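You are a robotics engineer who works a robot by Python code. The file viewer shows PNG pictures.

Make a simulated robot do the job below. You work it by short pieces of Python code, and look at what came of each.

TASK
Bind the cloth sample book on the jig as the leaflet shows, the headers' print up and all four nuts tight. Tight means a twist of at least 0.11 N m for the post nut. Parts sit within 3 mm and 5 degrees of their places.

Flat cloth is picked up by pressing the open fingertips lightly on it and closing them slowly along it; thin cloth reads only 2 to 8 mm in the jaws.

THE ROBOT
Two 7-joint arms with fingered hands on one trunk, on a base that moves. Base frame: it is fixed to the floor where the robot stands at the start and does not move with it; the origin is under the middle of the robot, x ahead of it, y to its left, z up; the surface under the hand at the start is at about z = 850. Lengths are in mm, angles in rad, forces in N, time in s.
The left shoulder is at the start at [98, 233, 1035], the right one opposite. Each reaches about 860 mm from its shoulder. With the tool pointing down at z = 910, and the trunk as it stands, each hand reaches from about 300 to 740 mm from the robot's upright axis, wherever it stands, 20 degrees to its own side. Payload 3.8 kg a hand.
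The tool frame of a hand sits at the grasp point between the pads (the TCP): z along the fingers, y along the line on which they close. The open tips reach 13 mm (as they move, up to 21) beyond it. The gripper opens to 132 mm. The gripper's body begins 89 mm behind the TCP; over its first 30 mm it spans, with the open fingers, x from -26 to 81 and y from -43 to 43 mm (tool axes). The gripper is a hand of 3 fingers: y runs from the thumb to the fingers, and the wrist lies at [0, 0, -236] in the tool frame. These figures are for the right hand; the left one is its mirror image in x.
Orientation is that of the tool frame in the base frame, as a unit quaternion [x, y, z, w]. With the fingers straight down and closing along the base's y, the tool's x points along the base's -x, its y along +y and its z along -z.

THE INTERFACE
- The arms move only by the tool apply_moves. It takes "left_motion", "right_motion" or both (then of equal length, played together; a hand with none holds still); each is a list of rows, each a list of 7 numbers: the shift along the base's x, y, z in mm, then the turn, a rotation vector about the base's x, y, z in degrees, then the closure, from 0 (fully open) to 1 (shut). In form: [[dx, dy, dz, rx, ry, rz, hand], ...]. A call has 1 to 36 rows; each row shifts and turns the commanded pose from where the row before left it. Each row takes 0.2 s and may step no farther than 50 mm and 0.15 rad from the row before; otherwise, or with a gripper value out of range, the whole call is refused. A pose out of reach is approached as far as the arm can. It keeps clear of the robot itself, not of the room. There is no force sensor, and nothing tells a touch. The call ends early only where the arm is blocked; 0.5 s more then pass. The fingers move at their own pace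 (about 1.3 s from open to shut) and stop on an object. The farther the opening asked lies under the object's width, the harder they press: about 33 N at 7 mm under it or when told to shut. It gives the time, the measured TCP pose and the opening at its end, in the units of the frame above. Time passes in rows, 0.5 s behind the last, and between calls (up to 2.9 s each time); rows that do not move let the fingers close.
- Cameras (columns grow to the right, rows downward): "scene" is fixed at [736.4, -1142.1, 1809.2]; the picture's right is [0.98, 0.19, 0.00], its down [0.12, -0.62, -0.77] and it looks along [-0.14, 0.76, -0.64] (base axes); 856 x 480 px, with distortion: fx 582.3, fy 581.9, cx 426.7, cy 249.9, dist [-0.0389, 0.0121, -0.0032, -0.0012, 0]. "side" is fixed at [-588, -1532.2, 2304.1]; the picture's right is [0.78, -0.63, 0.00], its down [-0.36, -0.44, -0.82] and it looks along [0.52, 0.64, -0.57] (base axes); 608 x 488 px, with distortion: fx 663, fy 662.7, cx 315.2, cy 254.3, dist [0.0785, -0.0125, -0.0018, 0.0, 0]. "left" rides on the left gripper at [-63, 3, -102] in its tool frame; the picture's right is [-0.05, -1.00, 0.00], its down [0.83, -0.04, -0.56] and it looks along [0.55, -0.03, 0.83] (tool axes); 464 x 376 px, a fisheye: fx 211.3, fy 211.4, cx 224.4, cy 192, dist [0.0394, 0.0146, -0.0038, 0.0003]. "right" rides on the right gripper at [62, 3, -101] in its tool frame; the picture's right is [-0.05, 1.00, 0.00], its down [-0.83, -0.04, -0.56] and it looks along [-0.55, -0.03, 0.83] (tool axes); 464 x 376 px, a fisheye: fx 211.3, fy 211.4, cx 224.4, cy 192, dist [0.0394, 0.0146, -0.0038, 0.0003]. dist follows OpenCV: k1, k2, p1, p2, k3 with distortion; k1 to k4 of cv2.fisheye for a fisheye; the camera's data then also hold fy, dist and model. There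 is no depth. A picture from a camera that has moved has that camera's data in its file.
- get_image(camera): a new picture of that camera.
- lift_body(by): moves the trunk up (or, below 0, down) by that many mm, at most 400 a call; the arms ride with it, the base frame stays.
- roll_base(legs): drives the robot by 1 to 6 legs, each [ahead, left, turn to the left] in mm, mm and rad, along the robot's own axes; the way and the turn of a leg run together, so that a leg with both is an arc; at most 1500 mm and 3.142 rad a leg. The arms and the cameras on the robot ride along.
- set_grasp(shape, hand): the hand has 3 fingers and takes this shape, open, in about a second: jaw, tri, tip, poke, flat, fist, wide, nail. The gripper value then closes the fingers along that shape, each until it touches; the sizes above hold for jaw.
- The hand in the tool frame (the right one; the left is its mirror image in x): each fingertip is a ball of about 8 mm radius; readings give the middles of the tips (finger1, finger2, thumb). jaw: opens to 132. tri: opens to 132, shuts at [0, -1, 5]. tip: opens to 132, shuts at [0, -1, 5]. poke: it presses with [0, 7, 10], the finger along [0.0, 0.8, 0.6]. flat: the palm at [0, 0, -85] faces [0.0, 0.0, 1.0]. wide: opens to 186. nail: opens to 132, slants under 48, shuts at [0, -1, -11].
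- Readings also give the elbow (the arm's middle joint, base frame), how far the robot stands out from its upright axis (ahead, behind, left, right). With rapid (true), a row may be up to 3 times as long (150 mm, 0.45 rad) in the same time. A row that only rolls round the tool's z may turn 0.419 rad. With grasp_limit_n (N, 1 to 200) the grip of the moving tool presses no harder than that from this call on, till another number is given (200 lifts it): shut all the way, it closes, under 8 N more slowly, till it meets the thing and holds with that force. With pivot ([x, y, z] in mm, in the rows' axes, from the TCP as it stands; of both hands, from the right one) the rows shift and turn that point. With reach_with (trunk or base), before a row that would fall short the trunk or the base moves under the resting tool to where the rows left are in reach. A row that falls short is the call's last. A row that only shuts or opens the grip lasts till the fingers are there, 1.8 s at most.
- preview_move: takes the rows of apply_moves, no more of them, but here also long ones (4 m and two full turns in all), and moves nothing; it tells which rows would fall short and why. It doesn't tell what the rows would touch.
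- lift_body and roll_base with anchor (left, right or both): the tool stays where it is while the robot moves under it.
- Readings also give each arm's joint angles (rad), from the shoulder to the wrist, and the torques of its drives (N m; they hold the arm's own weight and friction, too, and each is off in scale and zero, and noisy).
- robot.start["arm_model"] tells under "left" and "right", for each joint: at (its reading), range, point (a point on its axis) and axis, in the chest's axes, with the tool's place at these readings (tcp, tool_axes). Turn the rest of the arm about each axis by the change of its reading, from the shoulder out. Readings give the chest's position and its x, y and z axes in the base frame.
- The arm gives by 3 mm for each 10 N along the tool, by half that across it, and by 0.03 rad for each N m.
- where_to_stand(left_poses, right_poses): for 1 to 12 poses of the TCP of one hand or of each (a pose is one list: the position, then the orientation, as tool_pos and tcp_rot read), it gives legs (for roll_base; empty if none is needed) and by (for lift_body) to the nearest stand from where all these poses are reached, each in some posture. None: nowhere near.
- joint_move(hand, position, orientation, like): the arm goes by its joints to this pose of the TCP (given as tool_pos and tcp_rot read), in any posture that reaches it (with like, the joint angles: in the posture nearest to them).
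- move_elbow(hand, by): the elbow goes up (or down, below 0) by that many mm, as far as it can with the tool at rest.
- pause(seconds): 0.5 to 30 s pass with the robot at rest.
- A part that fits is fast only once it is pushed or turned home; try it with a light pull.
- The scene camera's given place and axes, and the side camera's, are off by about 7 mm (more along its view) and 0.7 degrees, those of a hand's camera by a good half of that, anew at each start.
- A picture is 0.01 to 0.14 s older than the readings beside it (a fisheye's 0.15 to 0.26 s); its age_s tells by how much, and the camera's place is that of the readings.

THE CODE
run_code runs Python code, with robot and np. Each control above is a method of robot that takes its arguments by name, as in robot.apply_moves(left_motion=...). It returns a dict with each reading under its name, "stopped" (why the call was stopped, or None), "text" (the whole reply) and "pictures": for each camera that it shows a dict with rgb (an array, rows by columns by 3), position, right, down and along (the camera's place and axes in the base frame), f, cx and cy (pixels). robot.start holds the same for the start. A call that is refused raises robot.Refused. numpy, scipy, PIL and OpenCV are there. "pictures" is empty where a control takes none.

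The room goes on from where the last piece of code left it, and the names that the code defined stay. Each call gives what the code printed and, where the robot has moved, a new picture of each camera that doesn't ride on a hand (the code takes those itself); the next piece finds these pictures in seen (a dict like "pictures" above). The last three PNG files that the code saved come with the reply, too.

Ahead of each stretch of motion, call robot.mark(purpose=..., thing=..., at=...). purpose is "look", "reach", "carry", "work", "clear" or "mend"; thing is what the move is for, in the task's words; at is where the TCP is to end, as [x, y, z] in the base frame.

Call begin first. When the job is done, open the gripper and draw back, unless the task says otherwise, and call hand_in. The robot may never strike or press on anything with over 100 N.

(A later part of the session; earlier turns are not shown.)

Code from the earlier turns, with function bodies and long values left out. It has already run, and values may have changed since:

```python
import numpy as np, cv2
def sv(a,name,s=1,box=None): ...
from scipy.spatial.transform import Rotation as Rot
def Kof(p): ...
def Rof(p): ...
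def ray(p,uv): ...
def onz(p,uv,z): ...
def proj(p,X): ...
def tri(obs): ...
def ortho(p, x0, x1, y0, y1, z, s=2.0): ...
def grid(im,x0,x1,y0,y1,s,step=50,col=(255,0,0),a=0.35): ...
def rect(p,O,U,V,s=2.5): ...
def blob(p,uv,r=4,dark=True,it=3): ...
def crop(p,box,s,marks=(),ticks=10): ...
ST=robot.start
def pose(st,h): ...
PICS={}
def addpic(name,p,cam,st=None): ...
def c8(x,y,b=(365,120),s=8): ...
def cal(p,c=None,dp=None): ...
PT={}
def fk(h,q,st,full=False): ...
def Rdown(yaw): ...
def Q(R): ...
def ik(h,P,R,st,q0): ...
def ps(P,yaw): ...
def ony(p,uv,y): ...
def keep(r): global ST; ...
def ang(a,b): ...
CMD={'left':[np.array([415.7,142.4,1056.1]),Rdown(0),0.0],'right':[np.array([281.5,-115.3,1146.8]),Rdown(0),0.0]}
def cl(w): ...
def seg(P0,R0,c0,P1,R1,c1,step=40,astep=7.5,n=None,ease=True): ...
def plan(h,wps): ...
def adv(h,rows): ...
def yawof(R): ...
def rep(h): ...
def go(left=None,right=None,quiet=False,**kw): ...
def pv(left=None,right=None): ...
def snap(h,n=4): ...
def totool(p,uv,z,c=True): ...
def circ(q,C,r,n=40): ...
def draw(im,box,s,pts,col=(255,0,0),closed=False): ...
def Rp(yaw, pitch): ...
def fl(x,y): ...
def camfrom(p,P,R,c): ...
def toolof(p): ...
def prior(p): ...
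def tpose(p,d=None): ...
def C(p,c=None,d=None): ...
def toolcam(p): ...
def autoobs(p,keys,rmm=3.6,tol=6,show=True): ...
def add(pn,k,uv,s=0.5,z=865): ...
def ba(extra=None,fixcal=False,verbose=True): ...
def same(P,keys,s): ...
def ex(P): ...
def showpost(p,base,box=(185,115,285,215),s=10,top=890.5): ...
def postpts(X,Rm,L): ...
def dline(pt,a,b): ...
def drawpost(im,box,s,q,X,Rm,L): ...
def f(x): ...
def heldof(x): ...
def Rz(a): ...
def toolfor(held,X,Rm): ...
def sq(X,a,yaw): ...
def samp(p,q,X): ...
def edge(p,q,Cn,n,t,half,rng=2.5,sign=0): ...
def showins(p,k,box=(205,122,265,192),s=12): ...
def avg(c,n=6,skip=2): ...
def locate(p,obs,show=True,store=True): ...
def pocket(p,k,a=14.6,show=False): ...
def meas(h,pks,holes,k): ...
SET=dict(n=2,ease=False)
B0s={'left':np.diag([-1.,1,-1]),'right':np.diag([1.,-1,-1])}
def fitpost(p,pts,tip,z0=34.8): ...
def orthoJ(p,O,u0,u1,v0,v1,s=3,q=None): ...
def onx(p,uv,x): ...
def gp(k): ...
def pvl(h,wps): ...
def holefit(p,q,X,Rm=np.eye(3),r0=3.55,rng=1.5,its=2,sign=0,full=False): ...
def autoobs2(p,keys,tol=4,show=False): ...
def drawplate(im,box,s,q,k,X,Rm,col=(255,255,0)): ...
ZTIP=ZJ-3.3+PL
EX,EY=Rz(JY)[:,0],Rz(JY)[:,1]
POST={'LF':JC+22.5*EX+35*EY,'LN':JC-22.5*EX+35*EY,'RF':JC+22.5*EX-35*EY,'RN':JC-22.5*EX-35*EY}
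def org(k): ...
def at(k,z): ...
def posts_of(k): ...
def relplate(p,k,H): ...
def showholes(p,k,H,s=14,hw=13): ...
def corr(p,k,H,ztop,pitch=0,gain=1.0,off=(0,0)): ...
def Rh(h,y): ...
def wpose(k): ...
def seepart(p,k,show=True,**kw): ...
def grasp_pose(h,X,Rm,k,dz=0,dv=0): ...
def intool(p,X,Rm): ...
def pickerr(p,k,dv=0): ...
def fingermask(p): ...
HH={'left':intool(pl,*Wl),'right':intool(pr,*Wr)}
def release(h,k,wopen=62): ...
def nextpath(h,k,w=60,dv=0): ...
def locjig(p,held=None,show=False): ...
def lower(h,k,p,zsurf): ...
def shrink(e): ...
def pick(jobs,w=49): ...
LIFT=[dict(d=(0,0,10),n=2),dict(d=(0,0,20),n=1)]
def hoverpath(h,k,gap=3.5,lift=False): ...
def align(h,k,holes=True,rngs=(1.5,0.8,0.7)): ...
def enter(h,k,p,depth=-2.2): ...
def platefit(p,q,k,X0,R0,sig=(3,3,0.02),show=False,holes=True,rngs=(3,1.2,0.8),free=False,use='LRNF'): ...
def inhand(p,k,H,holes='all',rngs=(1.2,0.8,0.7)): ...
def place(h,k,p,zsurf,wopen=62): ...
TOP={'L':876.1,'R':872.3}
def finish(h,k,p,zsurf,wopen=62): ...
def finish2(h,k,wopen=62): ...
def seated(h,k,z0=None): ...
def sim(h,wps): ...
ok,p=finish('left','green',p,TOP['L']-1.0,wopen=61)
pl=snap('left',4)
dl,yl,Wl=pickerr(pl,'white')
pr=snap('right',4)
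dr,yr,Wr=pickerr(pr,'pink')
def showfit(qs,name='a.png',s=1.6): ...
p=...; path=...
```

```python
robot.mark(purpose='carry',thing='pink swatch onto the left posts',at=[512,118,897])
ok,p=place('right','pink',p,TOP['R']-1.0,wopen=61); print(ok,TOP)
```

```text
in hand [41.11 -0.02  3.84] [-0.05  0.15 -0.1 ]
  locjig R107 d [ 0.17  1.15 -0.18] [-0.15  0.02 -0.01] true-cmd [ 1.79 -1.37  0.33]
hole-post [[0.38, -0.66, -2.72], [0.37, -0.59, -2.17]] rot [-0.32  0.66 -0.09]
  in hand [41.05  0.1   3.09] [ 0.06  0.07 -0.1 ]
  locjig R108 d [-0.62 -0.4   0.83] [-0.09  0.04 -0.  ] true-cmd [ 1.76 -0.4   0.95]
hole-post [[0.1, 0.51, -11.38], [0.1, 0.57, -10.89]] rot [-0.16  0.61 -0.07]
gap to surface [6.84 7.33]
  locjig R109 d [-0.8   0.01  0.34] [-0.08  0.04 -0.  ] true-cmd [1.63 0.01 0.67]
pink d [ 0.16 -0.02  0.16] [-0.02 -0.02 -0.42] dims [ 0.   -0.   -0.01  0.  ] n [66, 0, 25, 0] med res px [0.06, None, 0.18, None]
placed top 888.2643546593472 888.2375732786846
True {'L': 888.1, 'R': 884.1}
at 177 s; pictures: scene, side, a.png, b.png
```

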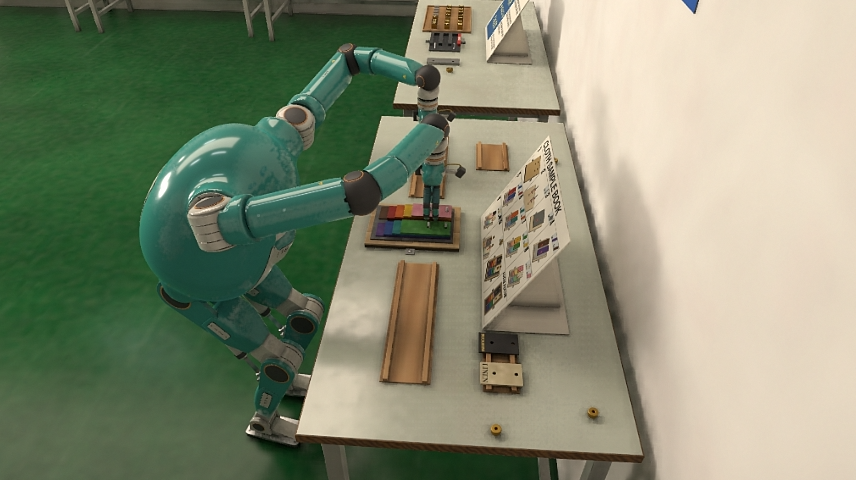

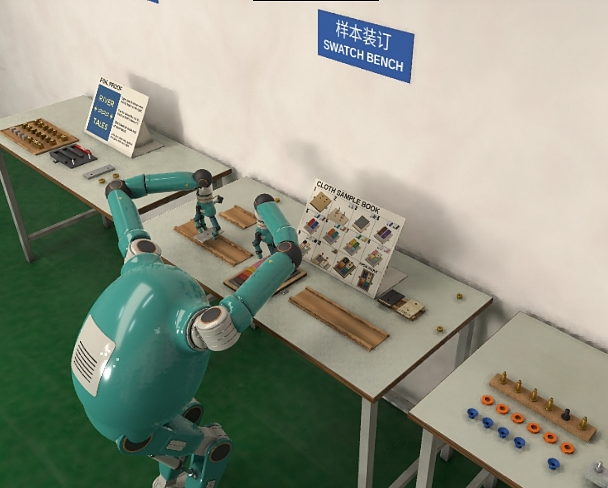

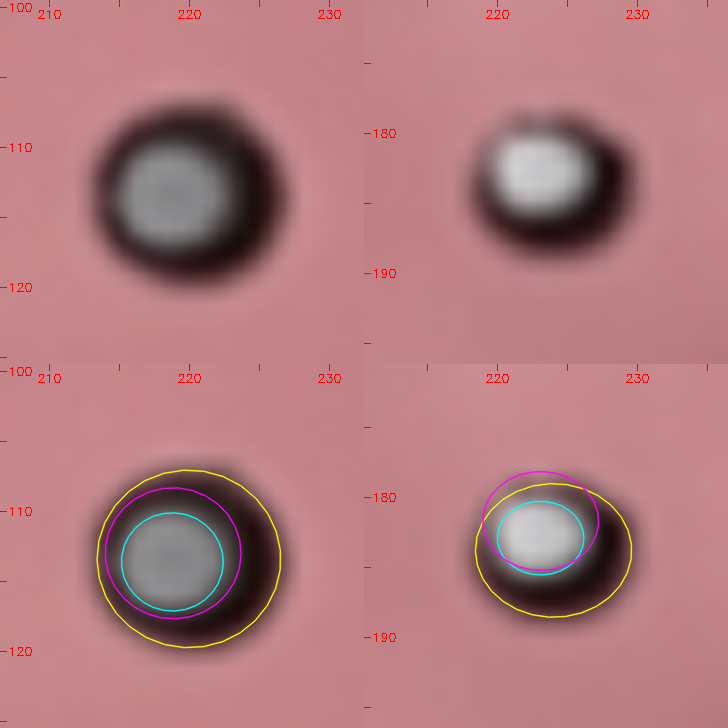

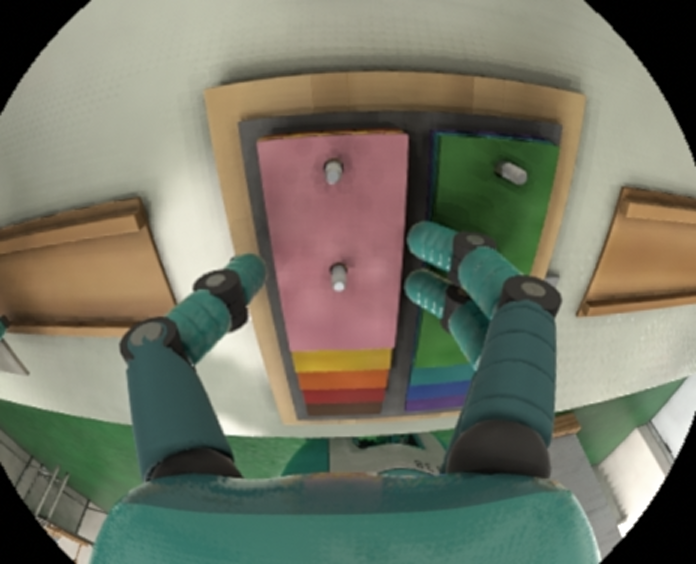

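```python
TOP['L']=888.2
bg=(np.array([733.7,-298.5,869]),np.array([747.3,-380,869.]))
N1,N2,N3,N4=np.array([752.4,-508.8,864]),np.array([933.5,-435.7,864]),np.array([841,498.6,864]),np.array([744.8,356.3,864])
jl=np.r_[(POST['LF']-30*EX)[:2],915]; jr=np.r_[(POST['RF']-30*EX)[:2],915]
def wts(l,r):
    kw={}
    if l: kw['left_poses']=l
    if r: kw['right_poses']=r
    o=robot.where_to_stand(**kw); print(o['text'][:400])
H_=[ps(bg[0],97),ps(bg[1],97),ps(bg[1]+[0,0,60],97),ps(jl,97),ps(jr,97)]
wts(None,H_)
wts([ps(N4,7),ps(N4+[0,0,50],7)],H_)
wts([ps(N4,7),ps(N4+[0,0,50],7)],H_+[ps(N1,7),ps(N1+[0,0,50],7)])
wts([ps(N4,7),ps(N3,7)],H_)
wts(None,H_+[ps(N1,7),ps(N2,7)])
wts(None,[ps(N2,7),ps(N2+[0,0,40],7)])
wts([ps(N3,7),ps(N3+[0,0,40],7)],None)
wts([ps(N3,7),ps(N3+[0,0,40],7),ps(jl,7)],[ps(jr,7)])
sc=avg('scene',6); sv(sc['rgb'],'a.png',6,(440,290,620,440))
```

```text
legs: [[150.0, -75.0, 0.0], [0.0, 0.0, 0.262]]
by: 0.0
legs: [[225.0, -75.0, 0.0]]
by: 100.0
legs: [[225.0, -75.0, 0.0]]
by: 100.0
legs: None
by: None
legs: [[225.0, -150.0, 0.0], [0.0, 0.0, 0.524]]
by: 100.0
legs: [[225.0, -225.0, 0.0], [0.0, 0.0, 1.047]]
by: 100.0
legs: [[150.0, 225.0, 0.0], [0.0, 0.0, -1.047]]
by: 100.0
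legs: [[150.0, 300.0, 0.0], [0.0, 0.0, -0.524]]
by: 100.0
at 177 s; pictures: scene, side, a.png
```

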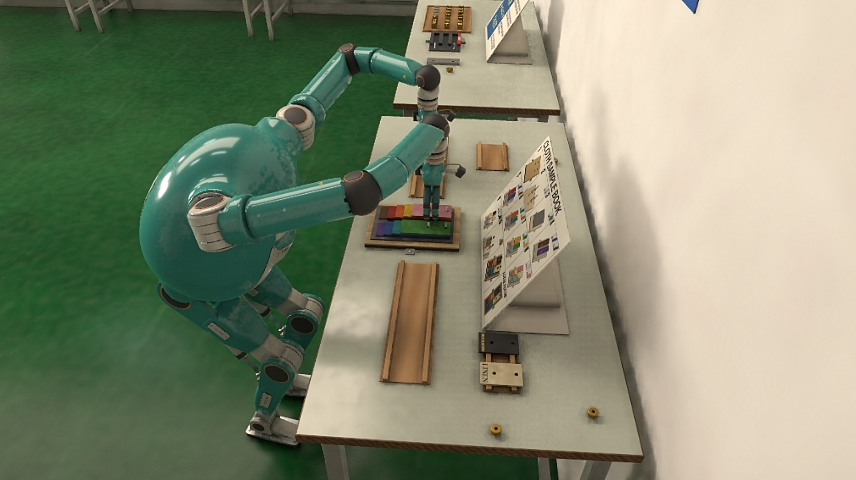

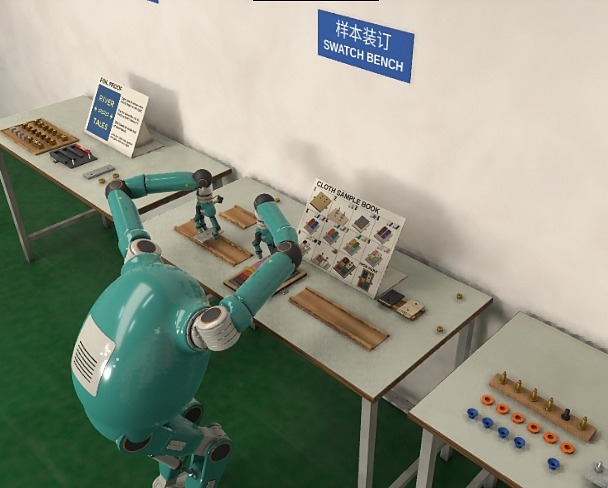

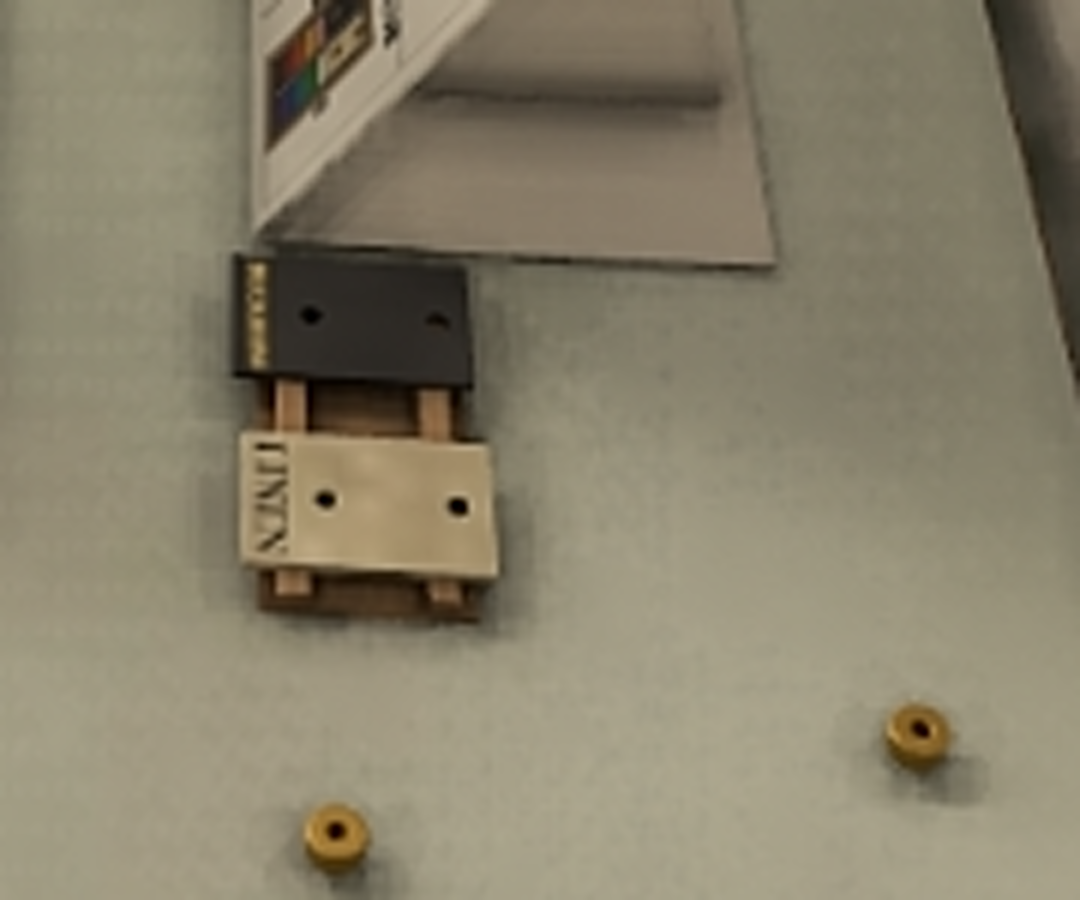

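```python
print(ST['text'])
print([k for k in ST if k!='pictures'])
print(CMD['right'][0],yawof(CMD['right'][1]))
pvl('right',[dict(P=CMD['right'][0]+[0,0,35]),dict(P=[450,-100,945],turn=60),dict(P=[350,-330,945],turn=90),dict(P=[300,-390,945],turn=90)])
```

```text
clock: 176.7
left_tool_pos: [443.1, 408.9, 897.6]
left_tcp_rot: [-0.064, 0.998, -0.003, 0.001]
left_grip_width: 51.0
left_shape: jaw
left_fingertips: [[-12.8, 33.3, 4.7], [12.2, 33.7, 5.0], [0.3, -34.0, 4.0]]
left_joint angles: [1.831, 1.876, -1.131, 1.936, -1.278, 1.606, -0.902]
left_joint torques: [5.83, 6.76, 4.0, -2.38, -0.04, -0.07, -0.02]
left_elbow: [173.7, 536.8, 1111.9]
right_tool_pos: [512.4, 118.3, 896.3]
right_tcp_rot: [0.998, 0.063, -0.004, 0.001]
right_grip_width: 59.8
right_shape: jaw
right_fingertips: [[12.1, 37.3, 5.2], [-12.1, 38.5, 4.7], [0.0, -39.6, 4.1]]
right_joint angles: [2.356, 0.372, -1.377, 1.143, 1.817, -1.625, 2.733]
right_joint torques: [17.14, 5.07, 5.29, -1.25, -0.03, -0.08, 0.04]
right_elbow: [403.3, -159.2, 1111.9]
right joints allow a turn about the tool's z of: [0.349, -5.76]
trunk travel left (down, up): [-325.0, 157.0]
robot x, y, heading: [-1.6, -0.0, -0.0]
stands out: [601.0, 283.0, 612.0, 304.0]
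chest position: [50.9, 0.6, 1025.2]
chest axes: [[0.8586, 0.0, -0.5127], [0.0, 1.0, 0.0], [0.5127, 0.0, 0.8586]]
['stopped', 'text', 'clock', 'left_tool_pos', 'left_tcp_rot', 'left_grip_width', 'left_shape', 'left_fingertips', 'left_joint angles', 'left_joint torques', 'left_elbow', 'right_tool_pos', 'right_tcp_rot', 'right_grip_width', 'right_shape', 'right_fingertips', 'right_joint angles', 'right_joint torques', 'right_elbow', "right joints allow a turn about the tool's z of", 'trunk travel left (down, up)', 'robot x, y, heading', 'stands out', 'chest position', 'chest axes']
[510.65 119.   896.37] -172.76730125255736
every row is in reach
right fingertips at the last pose, as now bent (base frame): [[261.0, -387.0, 940.0], [270.0, -365.0, 940.0], [336.0, -406.0, 941.0]]
at 177 s; pictures: scene, side
```

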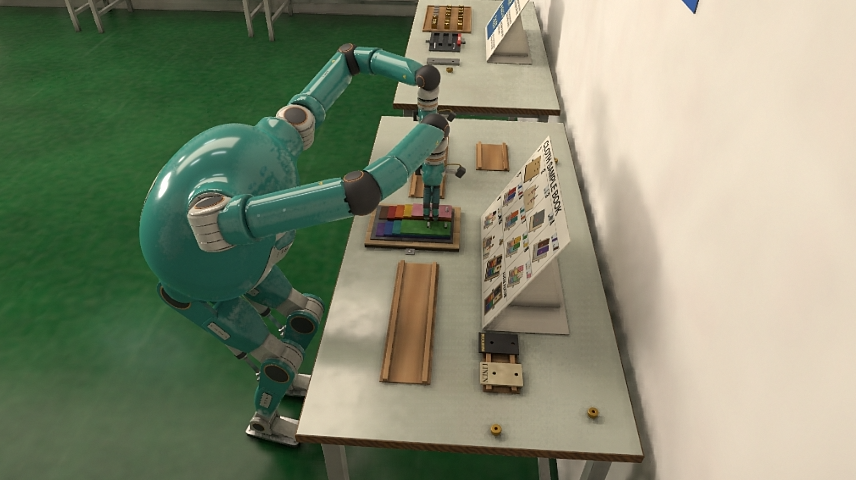

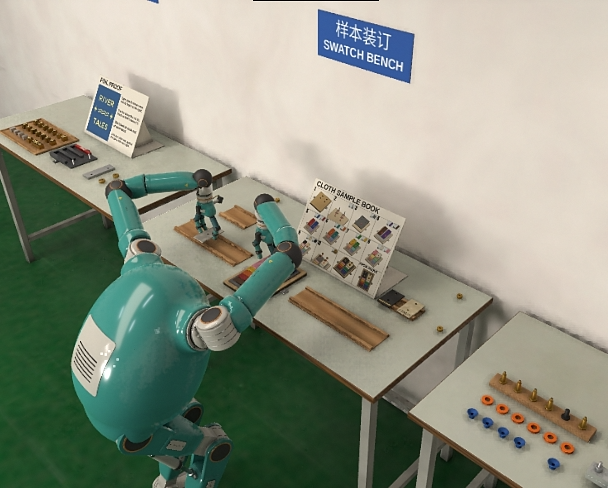

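```python
Rp_=[dict(d=(0,0,35),n=2),dict(P=[400,-300,940],turn=122,n=15,ease=False),SET]
Lp=hoverpath('left','white')
a=sim('right',Rp_); b=sim('left',Lp); n=max(len(a),len(b)); a=np.r_[a,np.repeat(a[-1:],n-len(a),0)]; b=np.r_[b,np.repeat(b[-1:],n-len(b),0)]
gap=(b-a)@EY; print(gap.round(0))
Lp=[dict(n=3,ease=False)]+Lp
robot.mark(purpose='carry',thing='white swatch to the right posts (right hand on toward the headers)',at=b[-1].tolist())
go(left=Lp,right=Rp_)
p,rel,rv=align('left','white',rngs=(2.5,1.2,0.7)); showfit((p,))
```

```text
[270. 229. 215. 201. 187. 173. 159. 145. 131. 150. 170. 197. 224. 251. 277. 304. 331. 331. 331.]
left t 180.8 pos [519.9  48.8 912.8] err [-2.16 -0.06  0.58] rot err [-0.02 -0.25  0.02] yaw 7.3 w 51.0 tips [[-12.8, 33.3, 4.7], [12.2, 33.7, 5.0], [0.3, -34.0, 4.0]] q [2.19, 0.846, -1.216, 1.595, -1.381, 1.728, -0.183] tau [12.29, 4.41, 3.83, -1.99, 0.03, 0.0, -0.01] stop None
right t 180.8 pos [ 399.8 -299.5  939.3] err [-0.2  0.5 -0.7] rot err [-0.28 -0.08 -0.06] yaw -50.8 w 59.8 tips [[12.1, 37.3, 5.2], [-12.1, 38.5, 4.7], [0.0, -39.6, 4.1]] q [1.958, 1.737, -0.979, 2.176, 1.977, -1.747, 0.295] tau [7.43, 3.28, 5.43, -1.81, 0.1, -0.01, 0.0] stop None
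  in hand [-40.59  -0.27   1.74] [ 0.03 -0.69 -0.26]
  locjig L110 d [ 0.77  0.41 -1.1 ] [-0.06  0.1  -0.07] true-cmd [-0.51  0.36 -0.71]
hole-post [[0.22, 0.51, 4.4], [0.21, 0.56, 4.04]] rot [ 0.08 -0.45 -0.07]
at 181 s; pictures: scene, side, a.png
```

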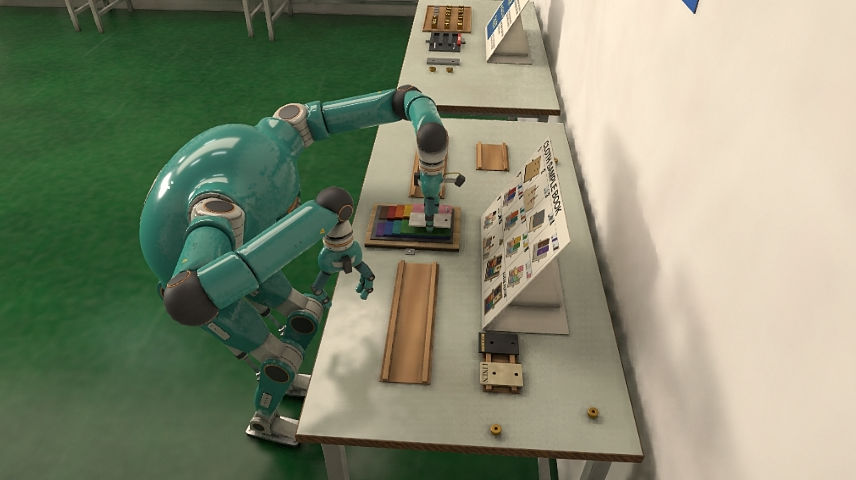

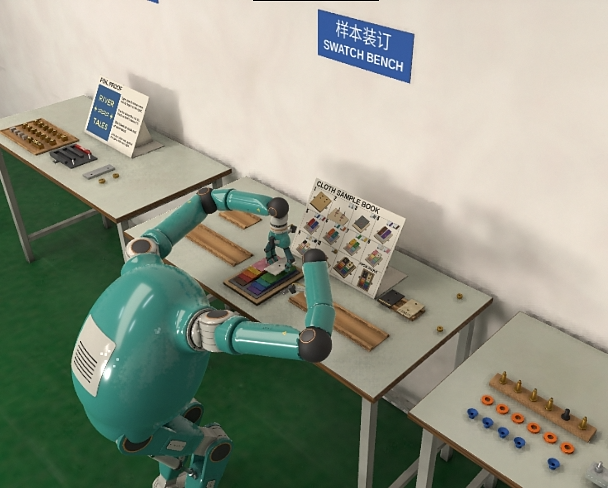

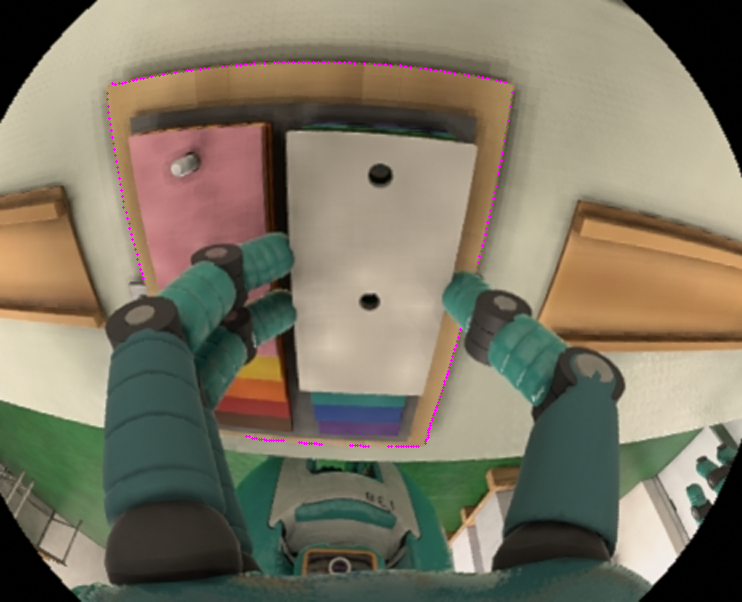

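```python
robot.mark(purpose='carry',thing='white swatch onto the right posts',at=[521,48,901])
p,rel,rv=enter('left','white',p); sv(showholes(p,'white',HH['left']),'a.png')
if np.abs(rel[:,:2]-[0.3,0]).max()<1.1 and abs(rv[1])<1.2 and rel[:,2].max()<-0.5:
    ok,p=finish('left','white',p,TOP['L']-1.2,wopen=60); print(ok,TOP)
```

```text
in hand [-40.58  -0.3    2.08] [ 0.02 -0.65 -0.26]
  locjig L111 d [-0.11 -0.01 -0.52] [-0.01  0.14 -0.04] true-cmd [-0.54  0.12 -0.23]
hole-post [[0.06, -0.08, -1.89], [0.06, -0.01, -2.22]] rot [ 0.1  -0.41 -0.09]
  in hand [-40.28  -0.33   1.9 ] [ 0.02 -0.72 -0.26]
  locjig L112 d [ 0.53 -0.2   0.79] [ 0.14  0.18 -0.03] true-cmd [-0.64  0.34  0.01]
hole-post [[-0.35, 0.1, -6.49], [-0.36, 0.18, -6.81]] rot [ 0.23 -0.37 -0.1 ]
gap to surface [7.82 7.5 ]
  locjig L113 d [0.5  0.47 0.21] [ 0.12  0.17 -0.02] true-cmd [-0.66  0.92 -0.37]
white d [ 0.16 -0.12 -0.03] [-0.01  0.22 -0.64] dims [ 0.   -0.   -0.01  0.  ] n [68, 0, 25, 0] med res px [0.07, None, 0.15, None]
placed top 887.9697844034323 888.3307128754052
True {'L': 888.2, 'R': 888.0}
at 184 s; pictures: scene, side, a.png, b.png
```

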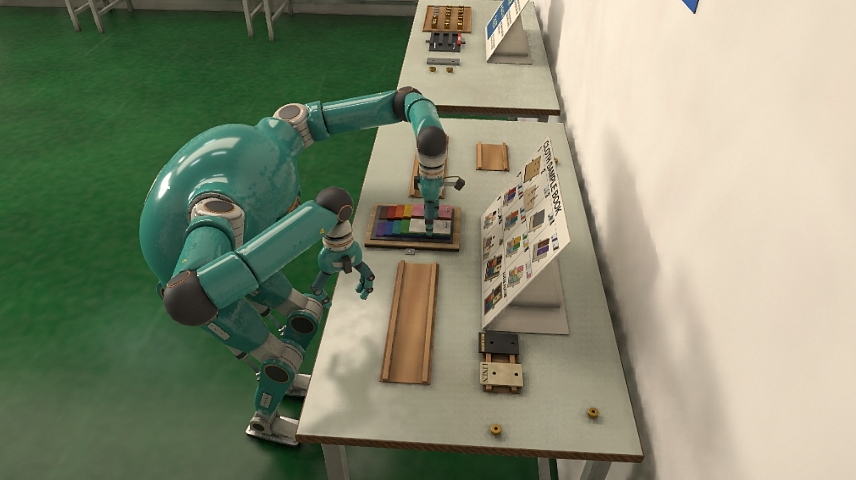

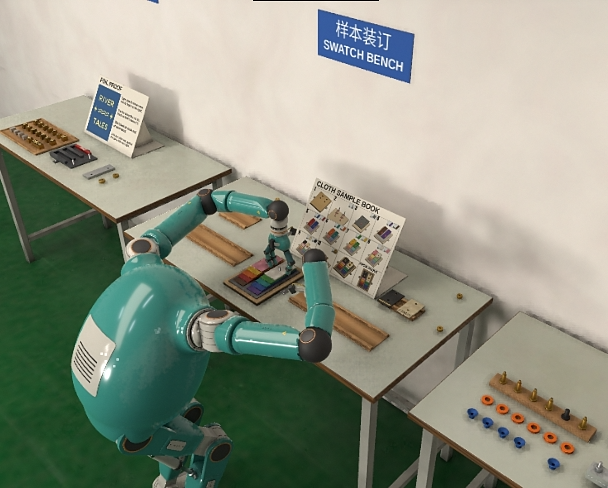

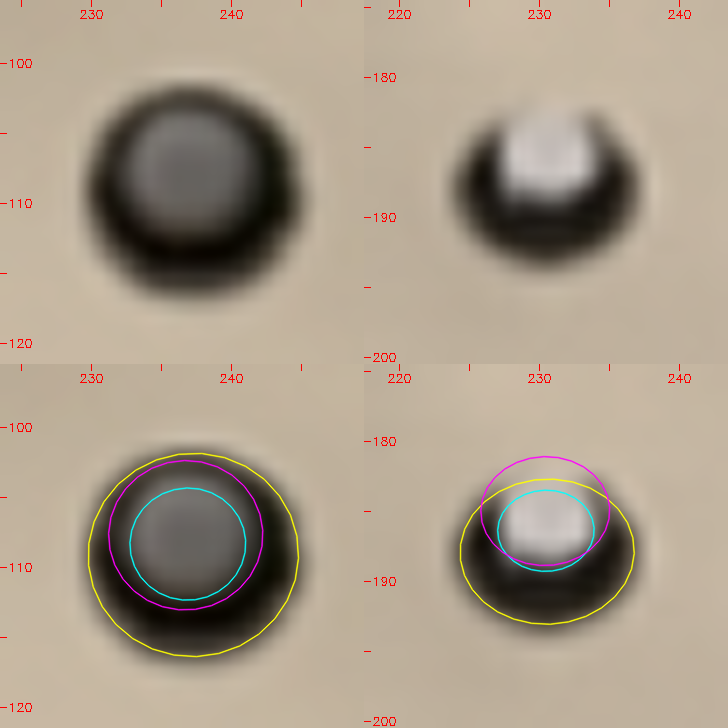

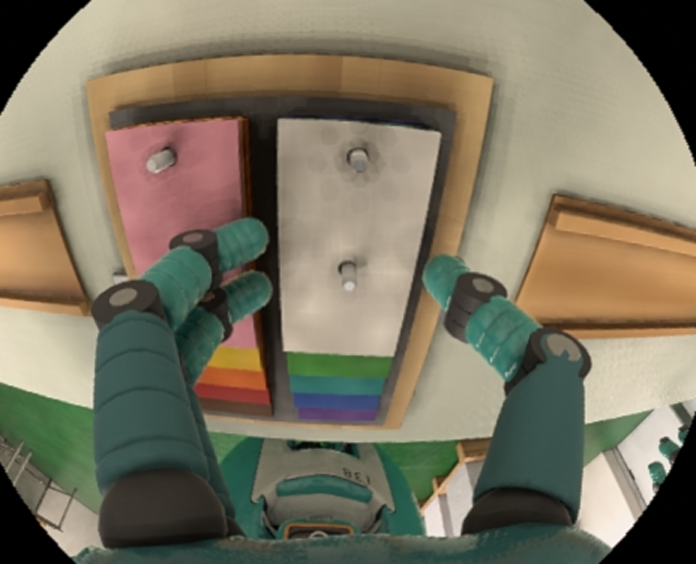

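```python
TOP['R']=888.1
robot.mark(purpose='clear',thing='white swatch',at=[450,380,940])
go(left=[dict(d=(0,0,32),n=2),dict(P=[450,380,940],n=11,c=cl(40))],
   right=[dict(P=[290,-400,935],turn=110,n=13,ease=False,c=cl(98))])
robot.mark(purpose='reach',thing='black header',at=[734,-298,890])
r=keep(robot.lift_body(by=100)); print(r['text'])
wts(None,H_+[ps(N1,7),ps(N2,7)])
```

```text
left t 187.3 pos [449.6 381.6 940.3] err [-0.4  1.6  0.3] rot err [-0.13 -0.26  0.02] yaw 7.3 w 40.4 tips [[-11.1, 28.6, 5.1], [11.8, 27.5, 4.7], [0.0, -29.0, 3.8]] q [1.941, 1.792, -1.07, 1.897, -1.243, 1.759, -0.812] tau [5.69, 4.31, 3.37, -2.34, -0.09, 0.05, -0.01] stop None
right t 187.3 pos [ 290.4 -401.   935. ] err [ 0.4 -1.  -0. ] rot err [ 0.42  0.13 -0.15] yaw 59.1 w 94.5 tips [[12.2, 57.5, 4.8], [-12.2, 55.8, 5.3], [0.5, -58.4, 4.2]] q [2.047, 2.339, -1.169, 2.358, 2.084, -1.672, -2.053] tau [0.63, 0.86, 4.23, -2.25, -0.08, 0.02, 0.09] stop None
clock: 189.1
left_tool_pos: [450.7, 380.8, 1039.7]
left_tcp_rot: [-0.063, 0.998, -0.001, -0.004]
left_grip_width: 40.3
left_shape: jaw
left_fingertips: [[-11.1, 28.6, 5.1], [11.8, 27.5, 4.7], [0.0, -29.0, 3.8]]
left_joint angles: [1.388, 1.555, -0.614, 1.784, -1.374, 1.897, -0.803]
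left_joint torques: [7.82, 10.41, 3.61, -0.48, 0.1, 0.06, 0.08]
left_elbow: [209.1, 521.2, 1174.8]
right_tool_pos: [290.1, -400.7, 1034.3]
right_tcp_rot: [-0.492, 0.871, 0.006, 0.002]
right_grip_width: 94.5
right_shape: jaw
right_fingertips: [[12.2, 57.5, 4.8], [-12.2, 55.8, 5.3], [0.5, -58.4, 4.2]]
right_joint angles: [1.421, 2.267, -0.887, 2.29, 2.119, -1.484, -2.112]
right_joint torques: [3.04, 5.42, 4.73, -3.08, 0.09, -0.16, 0.0]
right_elbow: [16.9, -519.5, 1278.3]
trunk travel left (down, up): [-425.0, 57.0]
robot x, y, heading: [-1.6, -0.0, -0.0]
stands out: [538.0, 280.0, 592.0, 599.0]
chest position: [22.4, -0.6, 1129.2]
chest axes: [[0.9399, 0.0, -0.3414], [0.0, 1.0, -0.0001], [0.3414, 0.0001, 0.9399]]
legs: [[225.0, -150.0, 0.0], [0.0, 0.0, 0.524]]
by: 0.0
at 189 s; pictures: scene, side
```

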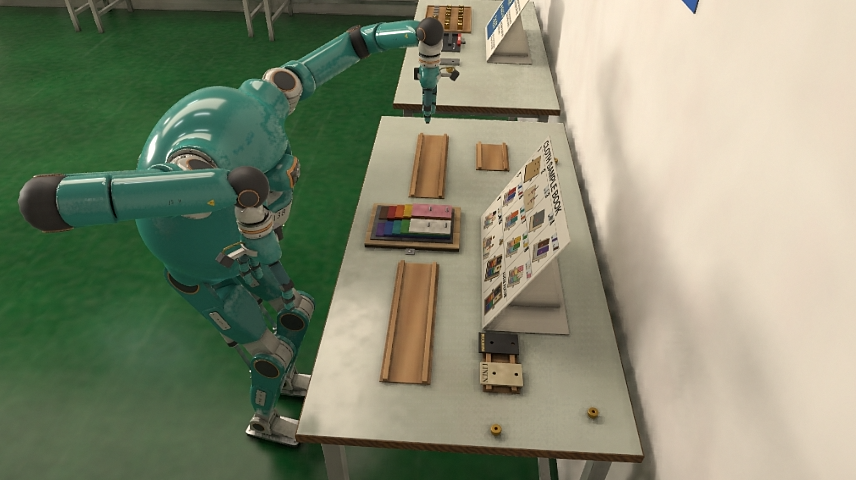

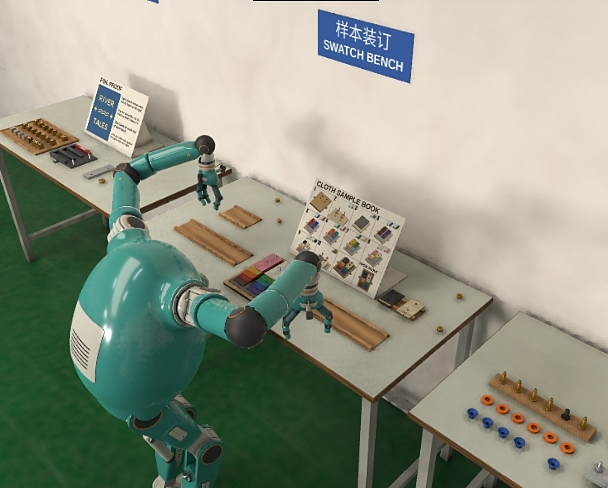

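```python
def arcleg(target):
    x,y,th=ST['robot x, y, heading']; d=Rz(-np.degrees(th))[:2,:2]@(np.array(target[:2])-[x,y]); a=target[2]-th
    if abs(a)<1e-4: return [float(d[0]),float(d[1]),0.0]
    V=np.array([[np.sin(a),-(1-np.cos(a))],[1-np.cos(a),np.sin(a)]])/a; u=np.linalg.solve(V,d); return [float(u[0]),float(u[1]),float(a)]
def resync():
    for h in('left','right'):
        CMD[h]=[np.array(ST[h+'_tool_pos'],float),Rot.from_quat(ST[h+'_tcp_rot']).as_matrix(),CMD[h][2]]
old={h:[CMD[h][0]+[0,0,100],CMD[h][1].copy()] for h in CMD}; b0=list(ST['robot x, y, heading'])
leg=arcleg((223.4,-150,0.524)); print(leg)
r=keep(robot.roll_base(legs=[leg])); print(r['text'])
b1=ST['robot x, y, heading']
for h in old:
    T=Rz(np.degrees(b1[2]-b0[2])); P=T@(old[h][0]-[b0[0],b0[1],0])+[b1[0],b1[1],0]; R=T@old[h][1]
    print(h,P,ST[h+'_tool_pos'],Rot.from_matrix(Rot.from_quat(ST[h+'_tcp_rot']).as_matrix()@R.T).as_rotvec(degrees=True)); old[h]=[P,R]
```

```text
[180.52798491763562, -205.50198994509043, 0.524]
clock: 191.8
left_tool_pos: [424.5, 403.6, 1039.8]
left_tcp_rot: [-0.32, 0.947, -0.002, -0.002]
left_grip_width: 40.3
left_shape: jaw
left_fingertips: [[-11.1, 28.6, 5.1], [11.8, 27.5, 4.7], [0.0, -29.0, 3.8]]
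left_joint angles: [1.391, 1.557, -0.614, 1.784, -1.372, 1.897, -0.801]
left_joint torques: [7.92, 9.18, 3.68, -1.24, -0.06, 0.03, 0.01]
left_elbow: [143.6, 409.6, 1174.9]
right_tool_pos: [677.6, -350.4, 1034.8]
right_tcp_rot: [-0.701, 0.713, 0.005, 0.003]
right_grip_width: 94.5
right_shape: jaw
right_fingertips: [[12.2, 57.5, 4.8], [-12.2, 55.8, 5.3], [0.5, -58.4, 4.2]]
right_joint angles: [1.422, 2.269, -0.887, 2.29, 2.119, -1.484, -2.112]
right_joint torques: [3.11, 5.49, 4.45, -2.94, 0.02, -0.05, 0.02]
right_elbow: [498.3, -593.8, 1281.1]
trunk travel left (down, up): [-425.0, 56.0]
robot x, y, heading: [229.2, -150.3, 0.526]
stands out: [538.0, 280.0, 592.0, 599.0]
chest position: [246.2, -138.9, 1129.0]
chest axes: [[0.8134, 0.471, -0.3413], [-0.501, 0.8654, 0.0003], [0.2955, 0.1707, 0.94]]
left [ 428.96  405.07 1040.  ] [424.5, 403.6, 1039.8] [-0.12 -0.17 -0.11]
right [ 682.21 -349.82 1035.  ] [677.6, -350.4, 1034.8] [ 0.36  0.16 -0.34]
at 192 s; pictures: scene, side
```

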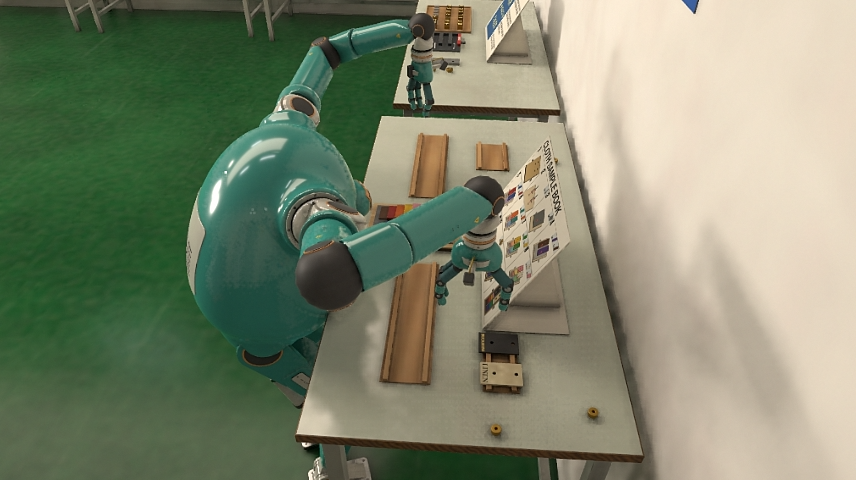

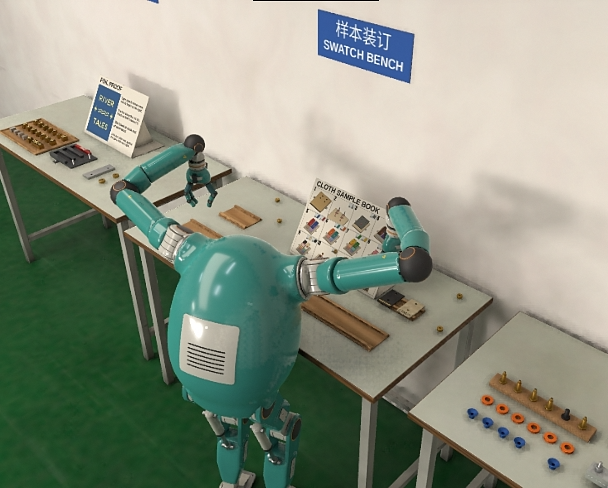

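```python
CMD['left']=[np.array([424.3,403.6,1040.]),Rz(-0.07)@old['left'][1],CMD['left'][2]]
CMD['right']=[np.array([677.6,-350.6,1035.]),Rz(-0.07)@old['right'][1],CMD['right'][2]]
print(yawof(CMD['right'][1]),Rot.from_matrix(CMD['right'][1]@Rdown(yawof(CMD['right'][1])).T).as_rotvec(degrees=True))
p=snap('right',6); q=C(p)
a=cv2.resize(p['rgb'],None,fx=2.2,fy=2.2,interpolation=cv2.INTER_CUBIC)
pts=[PT['black_f'],PT['black_n'],PT['linen_f'],PT['linen_n'],np.r_[N1[:2],859.4],np.r_[N2[:2],859.4],[690,-245,851]]+[np.r_[POST[j][:2],ZTIP] for j in POST]
for u,v in proj(q,np.array(pts,float)): cv2.drawMarker(a,(int((u+.5)*2.2),int((v+.5)*2.2)),(255,0,255),cv2.MARKER_CROSS,7,1)
sv(a,'a.png')
pvl('right',[dict(P=[735,-298,890],turn=8),dict(P=[735,-298,869])])
print(PT['black_f'],PT['black_n'],PT['linen_f'],PT['linen_n'])
```

```text
89.30027877132396 [ 0.29 -0.   -0.  ]
every row is in reach
right fingertips at the last pose, as now bent (base frame): [[679.0, -317.0, 864.0], [677.0, -293.0, 864.0], [792.0, -291.0, 865.0]]
[ 765.81 -293.73  865.77] [ 721.24 -299.99  865.75] [ 779.61 -375.41  865.77] [ 734.97 -381.03  865.77]
at 192 s; pictures: scene, side, a.png
```

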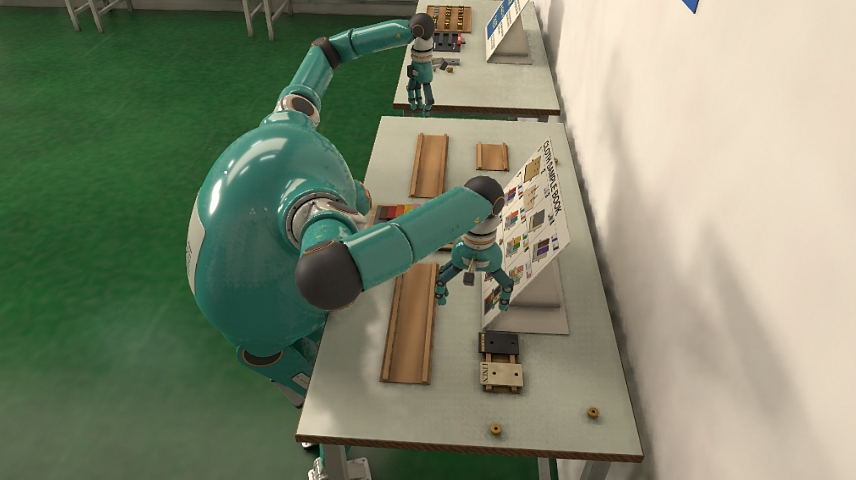

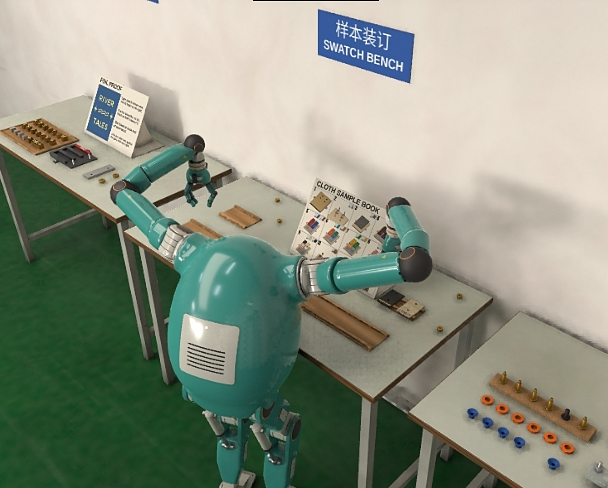

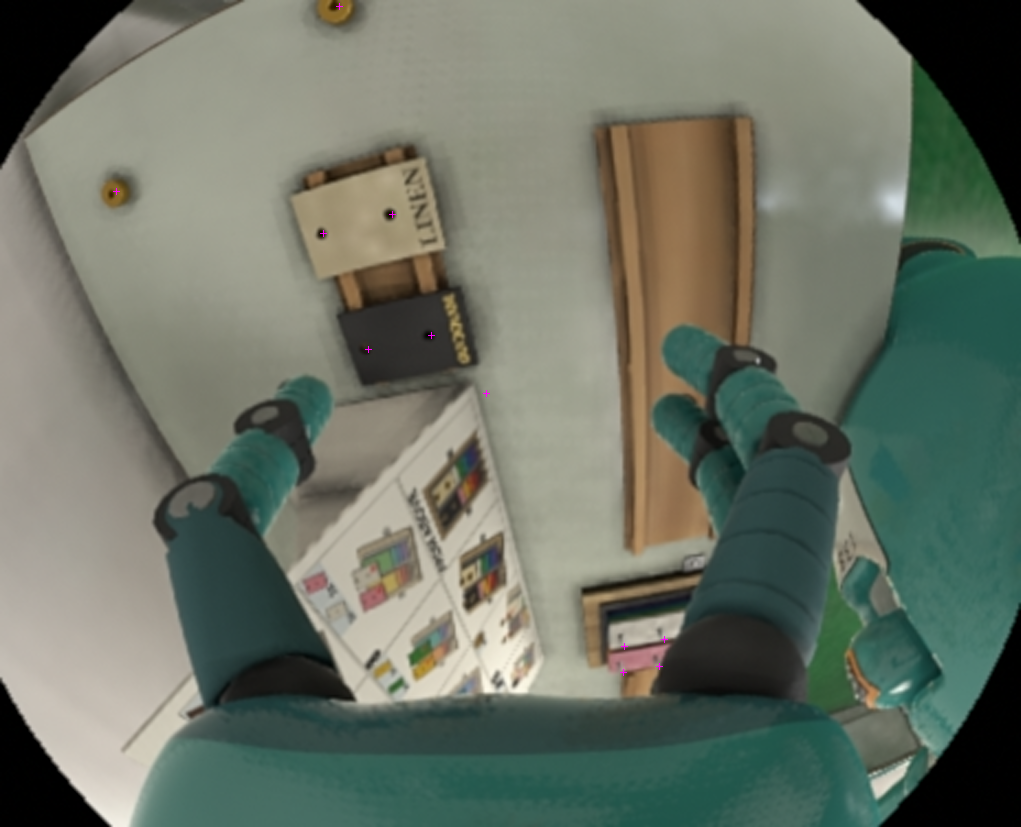

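```python
print(B0s)
for k in ('black','linen'):
    X,Rm=wpose(k); X,Rm=platefit(p,q,k,X,Rm,sig=(3,0.7,0.003),show=True,holes='all',free=True,rngs=(4,2,1.2)); print(k,X,np.degrees(np.arctan2(Rm[1,0],Rm[0,0])))
print(list(PICS)[:8])
```

```text
{'left': array([[-1.,  0.,  0.],
       [ 0.,  1.,  0.],
       [ 0.,  0., -1.]]), 'right': array([[ 1.,  0.,  0.],
       [ 0., -1.,  0.],
       [ 0.,  0., -1.]])}
black d [ 2.15 -0.27  0.65] [ 0.06 -0.08 -0.32] dims [-0.51 -0.36  0.    0.22] n [26, 25, 0, 64] med res px [0.27, 0.06, None, 0.22]
black [ 767.97 -294.15  866.41] 7.2998610860484625
linen d [1.69 0.02 0.16] [0.   0.01 0.09] dims [ 0.05 -0.   -0.    0.55] n [52, 25, 0, 72] med res px [0.06, 0.06, None, 0.08]
linen [ 781.31 -375.38  865.93] 7.304638366759816
['S0', 'D0', 'L0', 'R0', 'L1', 'L2', 'L3', 'R4']
at 192 s; pictures: none, as the robot has not moved
```

```python
def ortho(p,q,X,Rm,ur,vr,s=6):
    U,V=np.meshgrid(np.arange(ur[0],ur[1],1/s),np.arange(vr[1],vr[0],-1/s)); Pw=X+U[...,None]*Rm[:,0]+V[...,None]*Rm[:,1]
    uv=proj(q,Pw.reshape(-1,3)).reshape(U.shape+(2,)).astype(np.float32)
    im=cv2.remap(p['rgb'],uv[...,0],uv[...,1],cv2.INTER_CUBIC).copy()
    for u in range(int(np.ceil(ur[0]/10))*10,int(ur[1]),10):
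        x=int((u-ur[0])*s); cv2.line(im,(x,0),(x,8),(255,0,0),1); cv2.putText(im,str(u),(x-10,20),0,0.35,(255,0,0),1)
    for v in range(int(np.ceil(vr[0]/10))*10,int(vr[1]),10):
        y=int((vr[1]-v)*s); cv2.line(im,(0,y),(8,y),(255,0,0),1); cv2.putText(im,str(v),(10,y+4),0,0.35,(255,0,0),1)
    return im
Xb=np.array([767.6,-294.0,865.8]); sv(ortho(p,q,Xb,Rz(7.3),(-100,40),(-130,80),5),'a.png')
sv(crop(p,(120,150,240,290),7),'b.png'); sv(crop(sc,(470,220,590,350),7),'c.png')
```

```text
at 192 s; pictures: a.png, b.png, c.png
```

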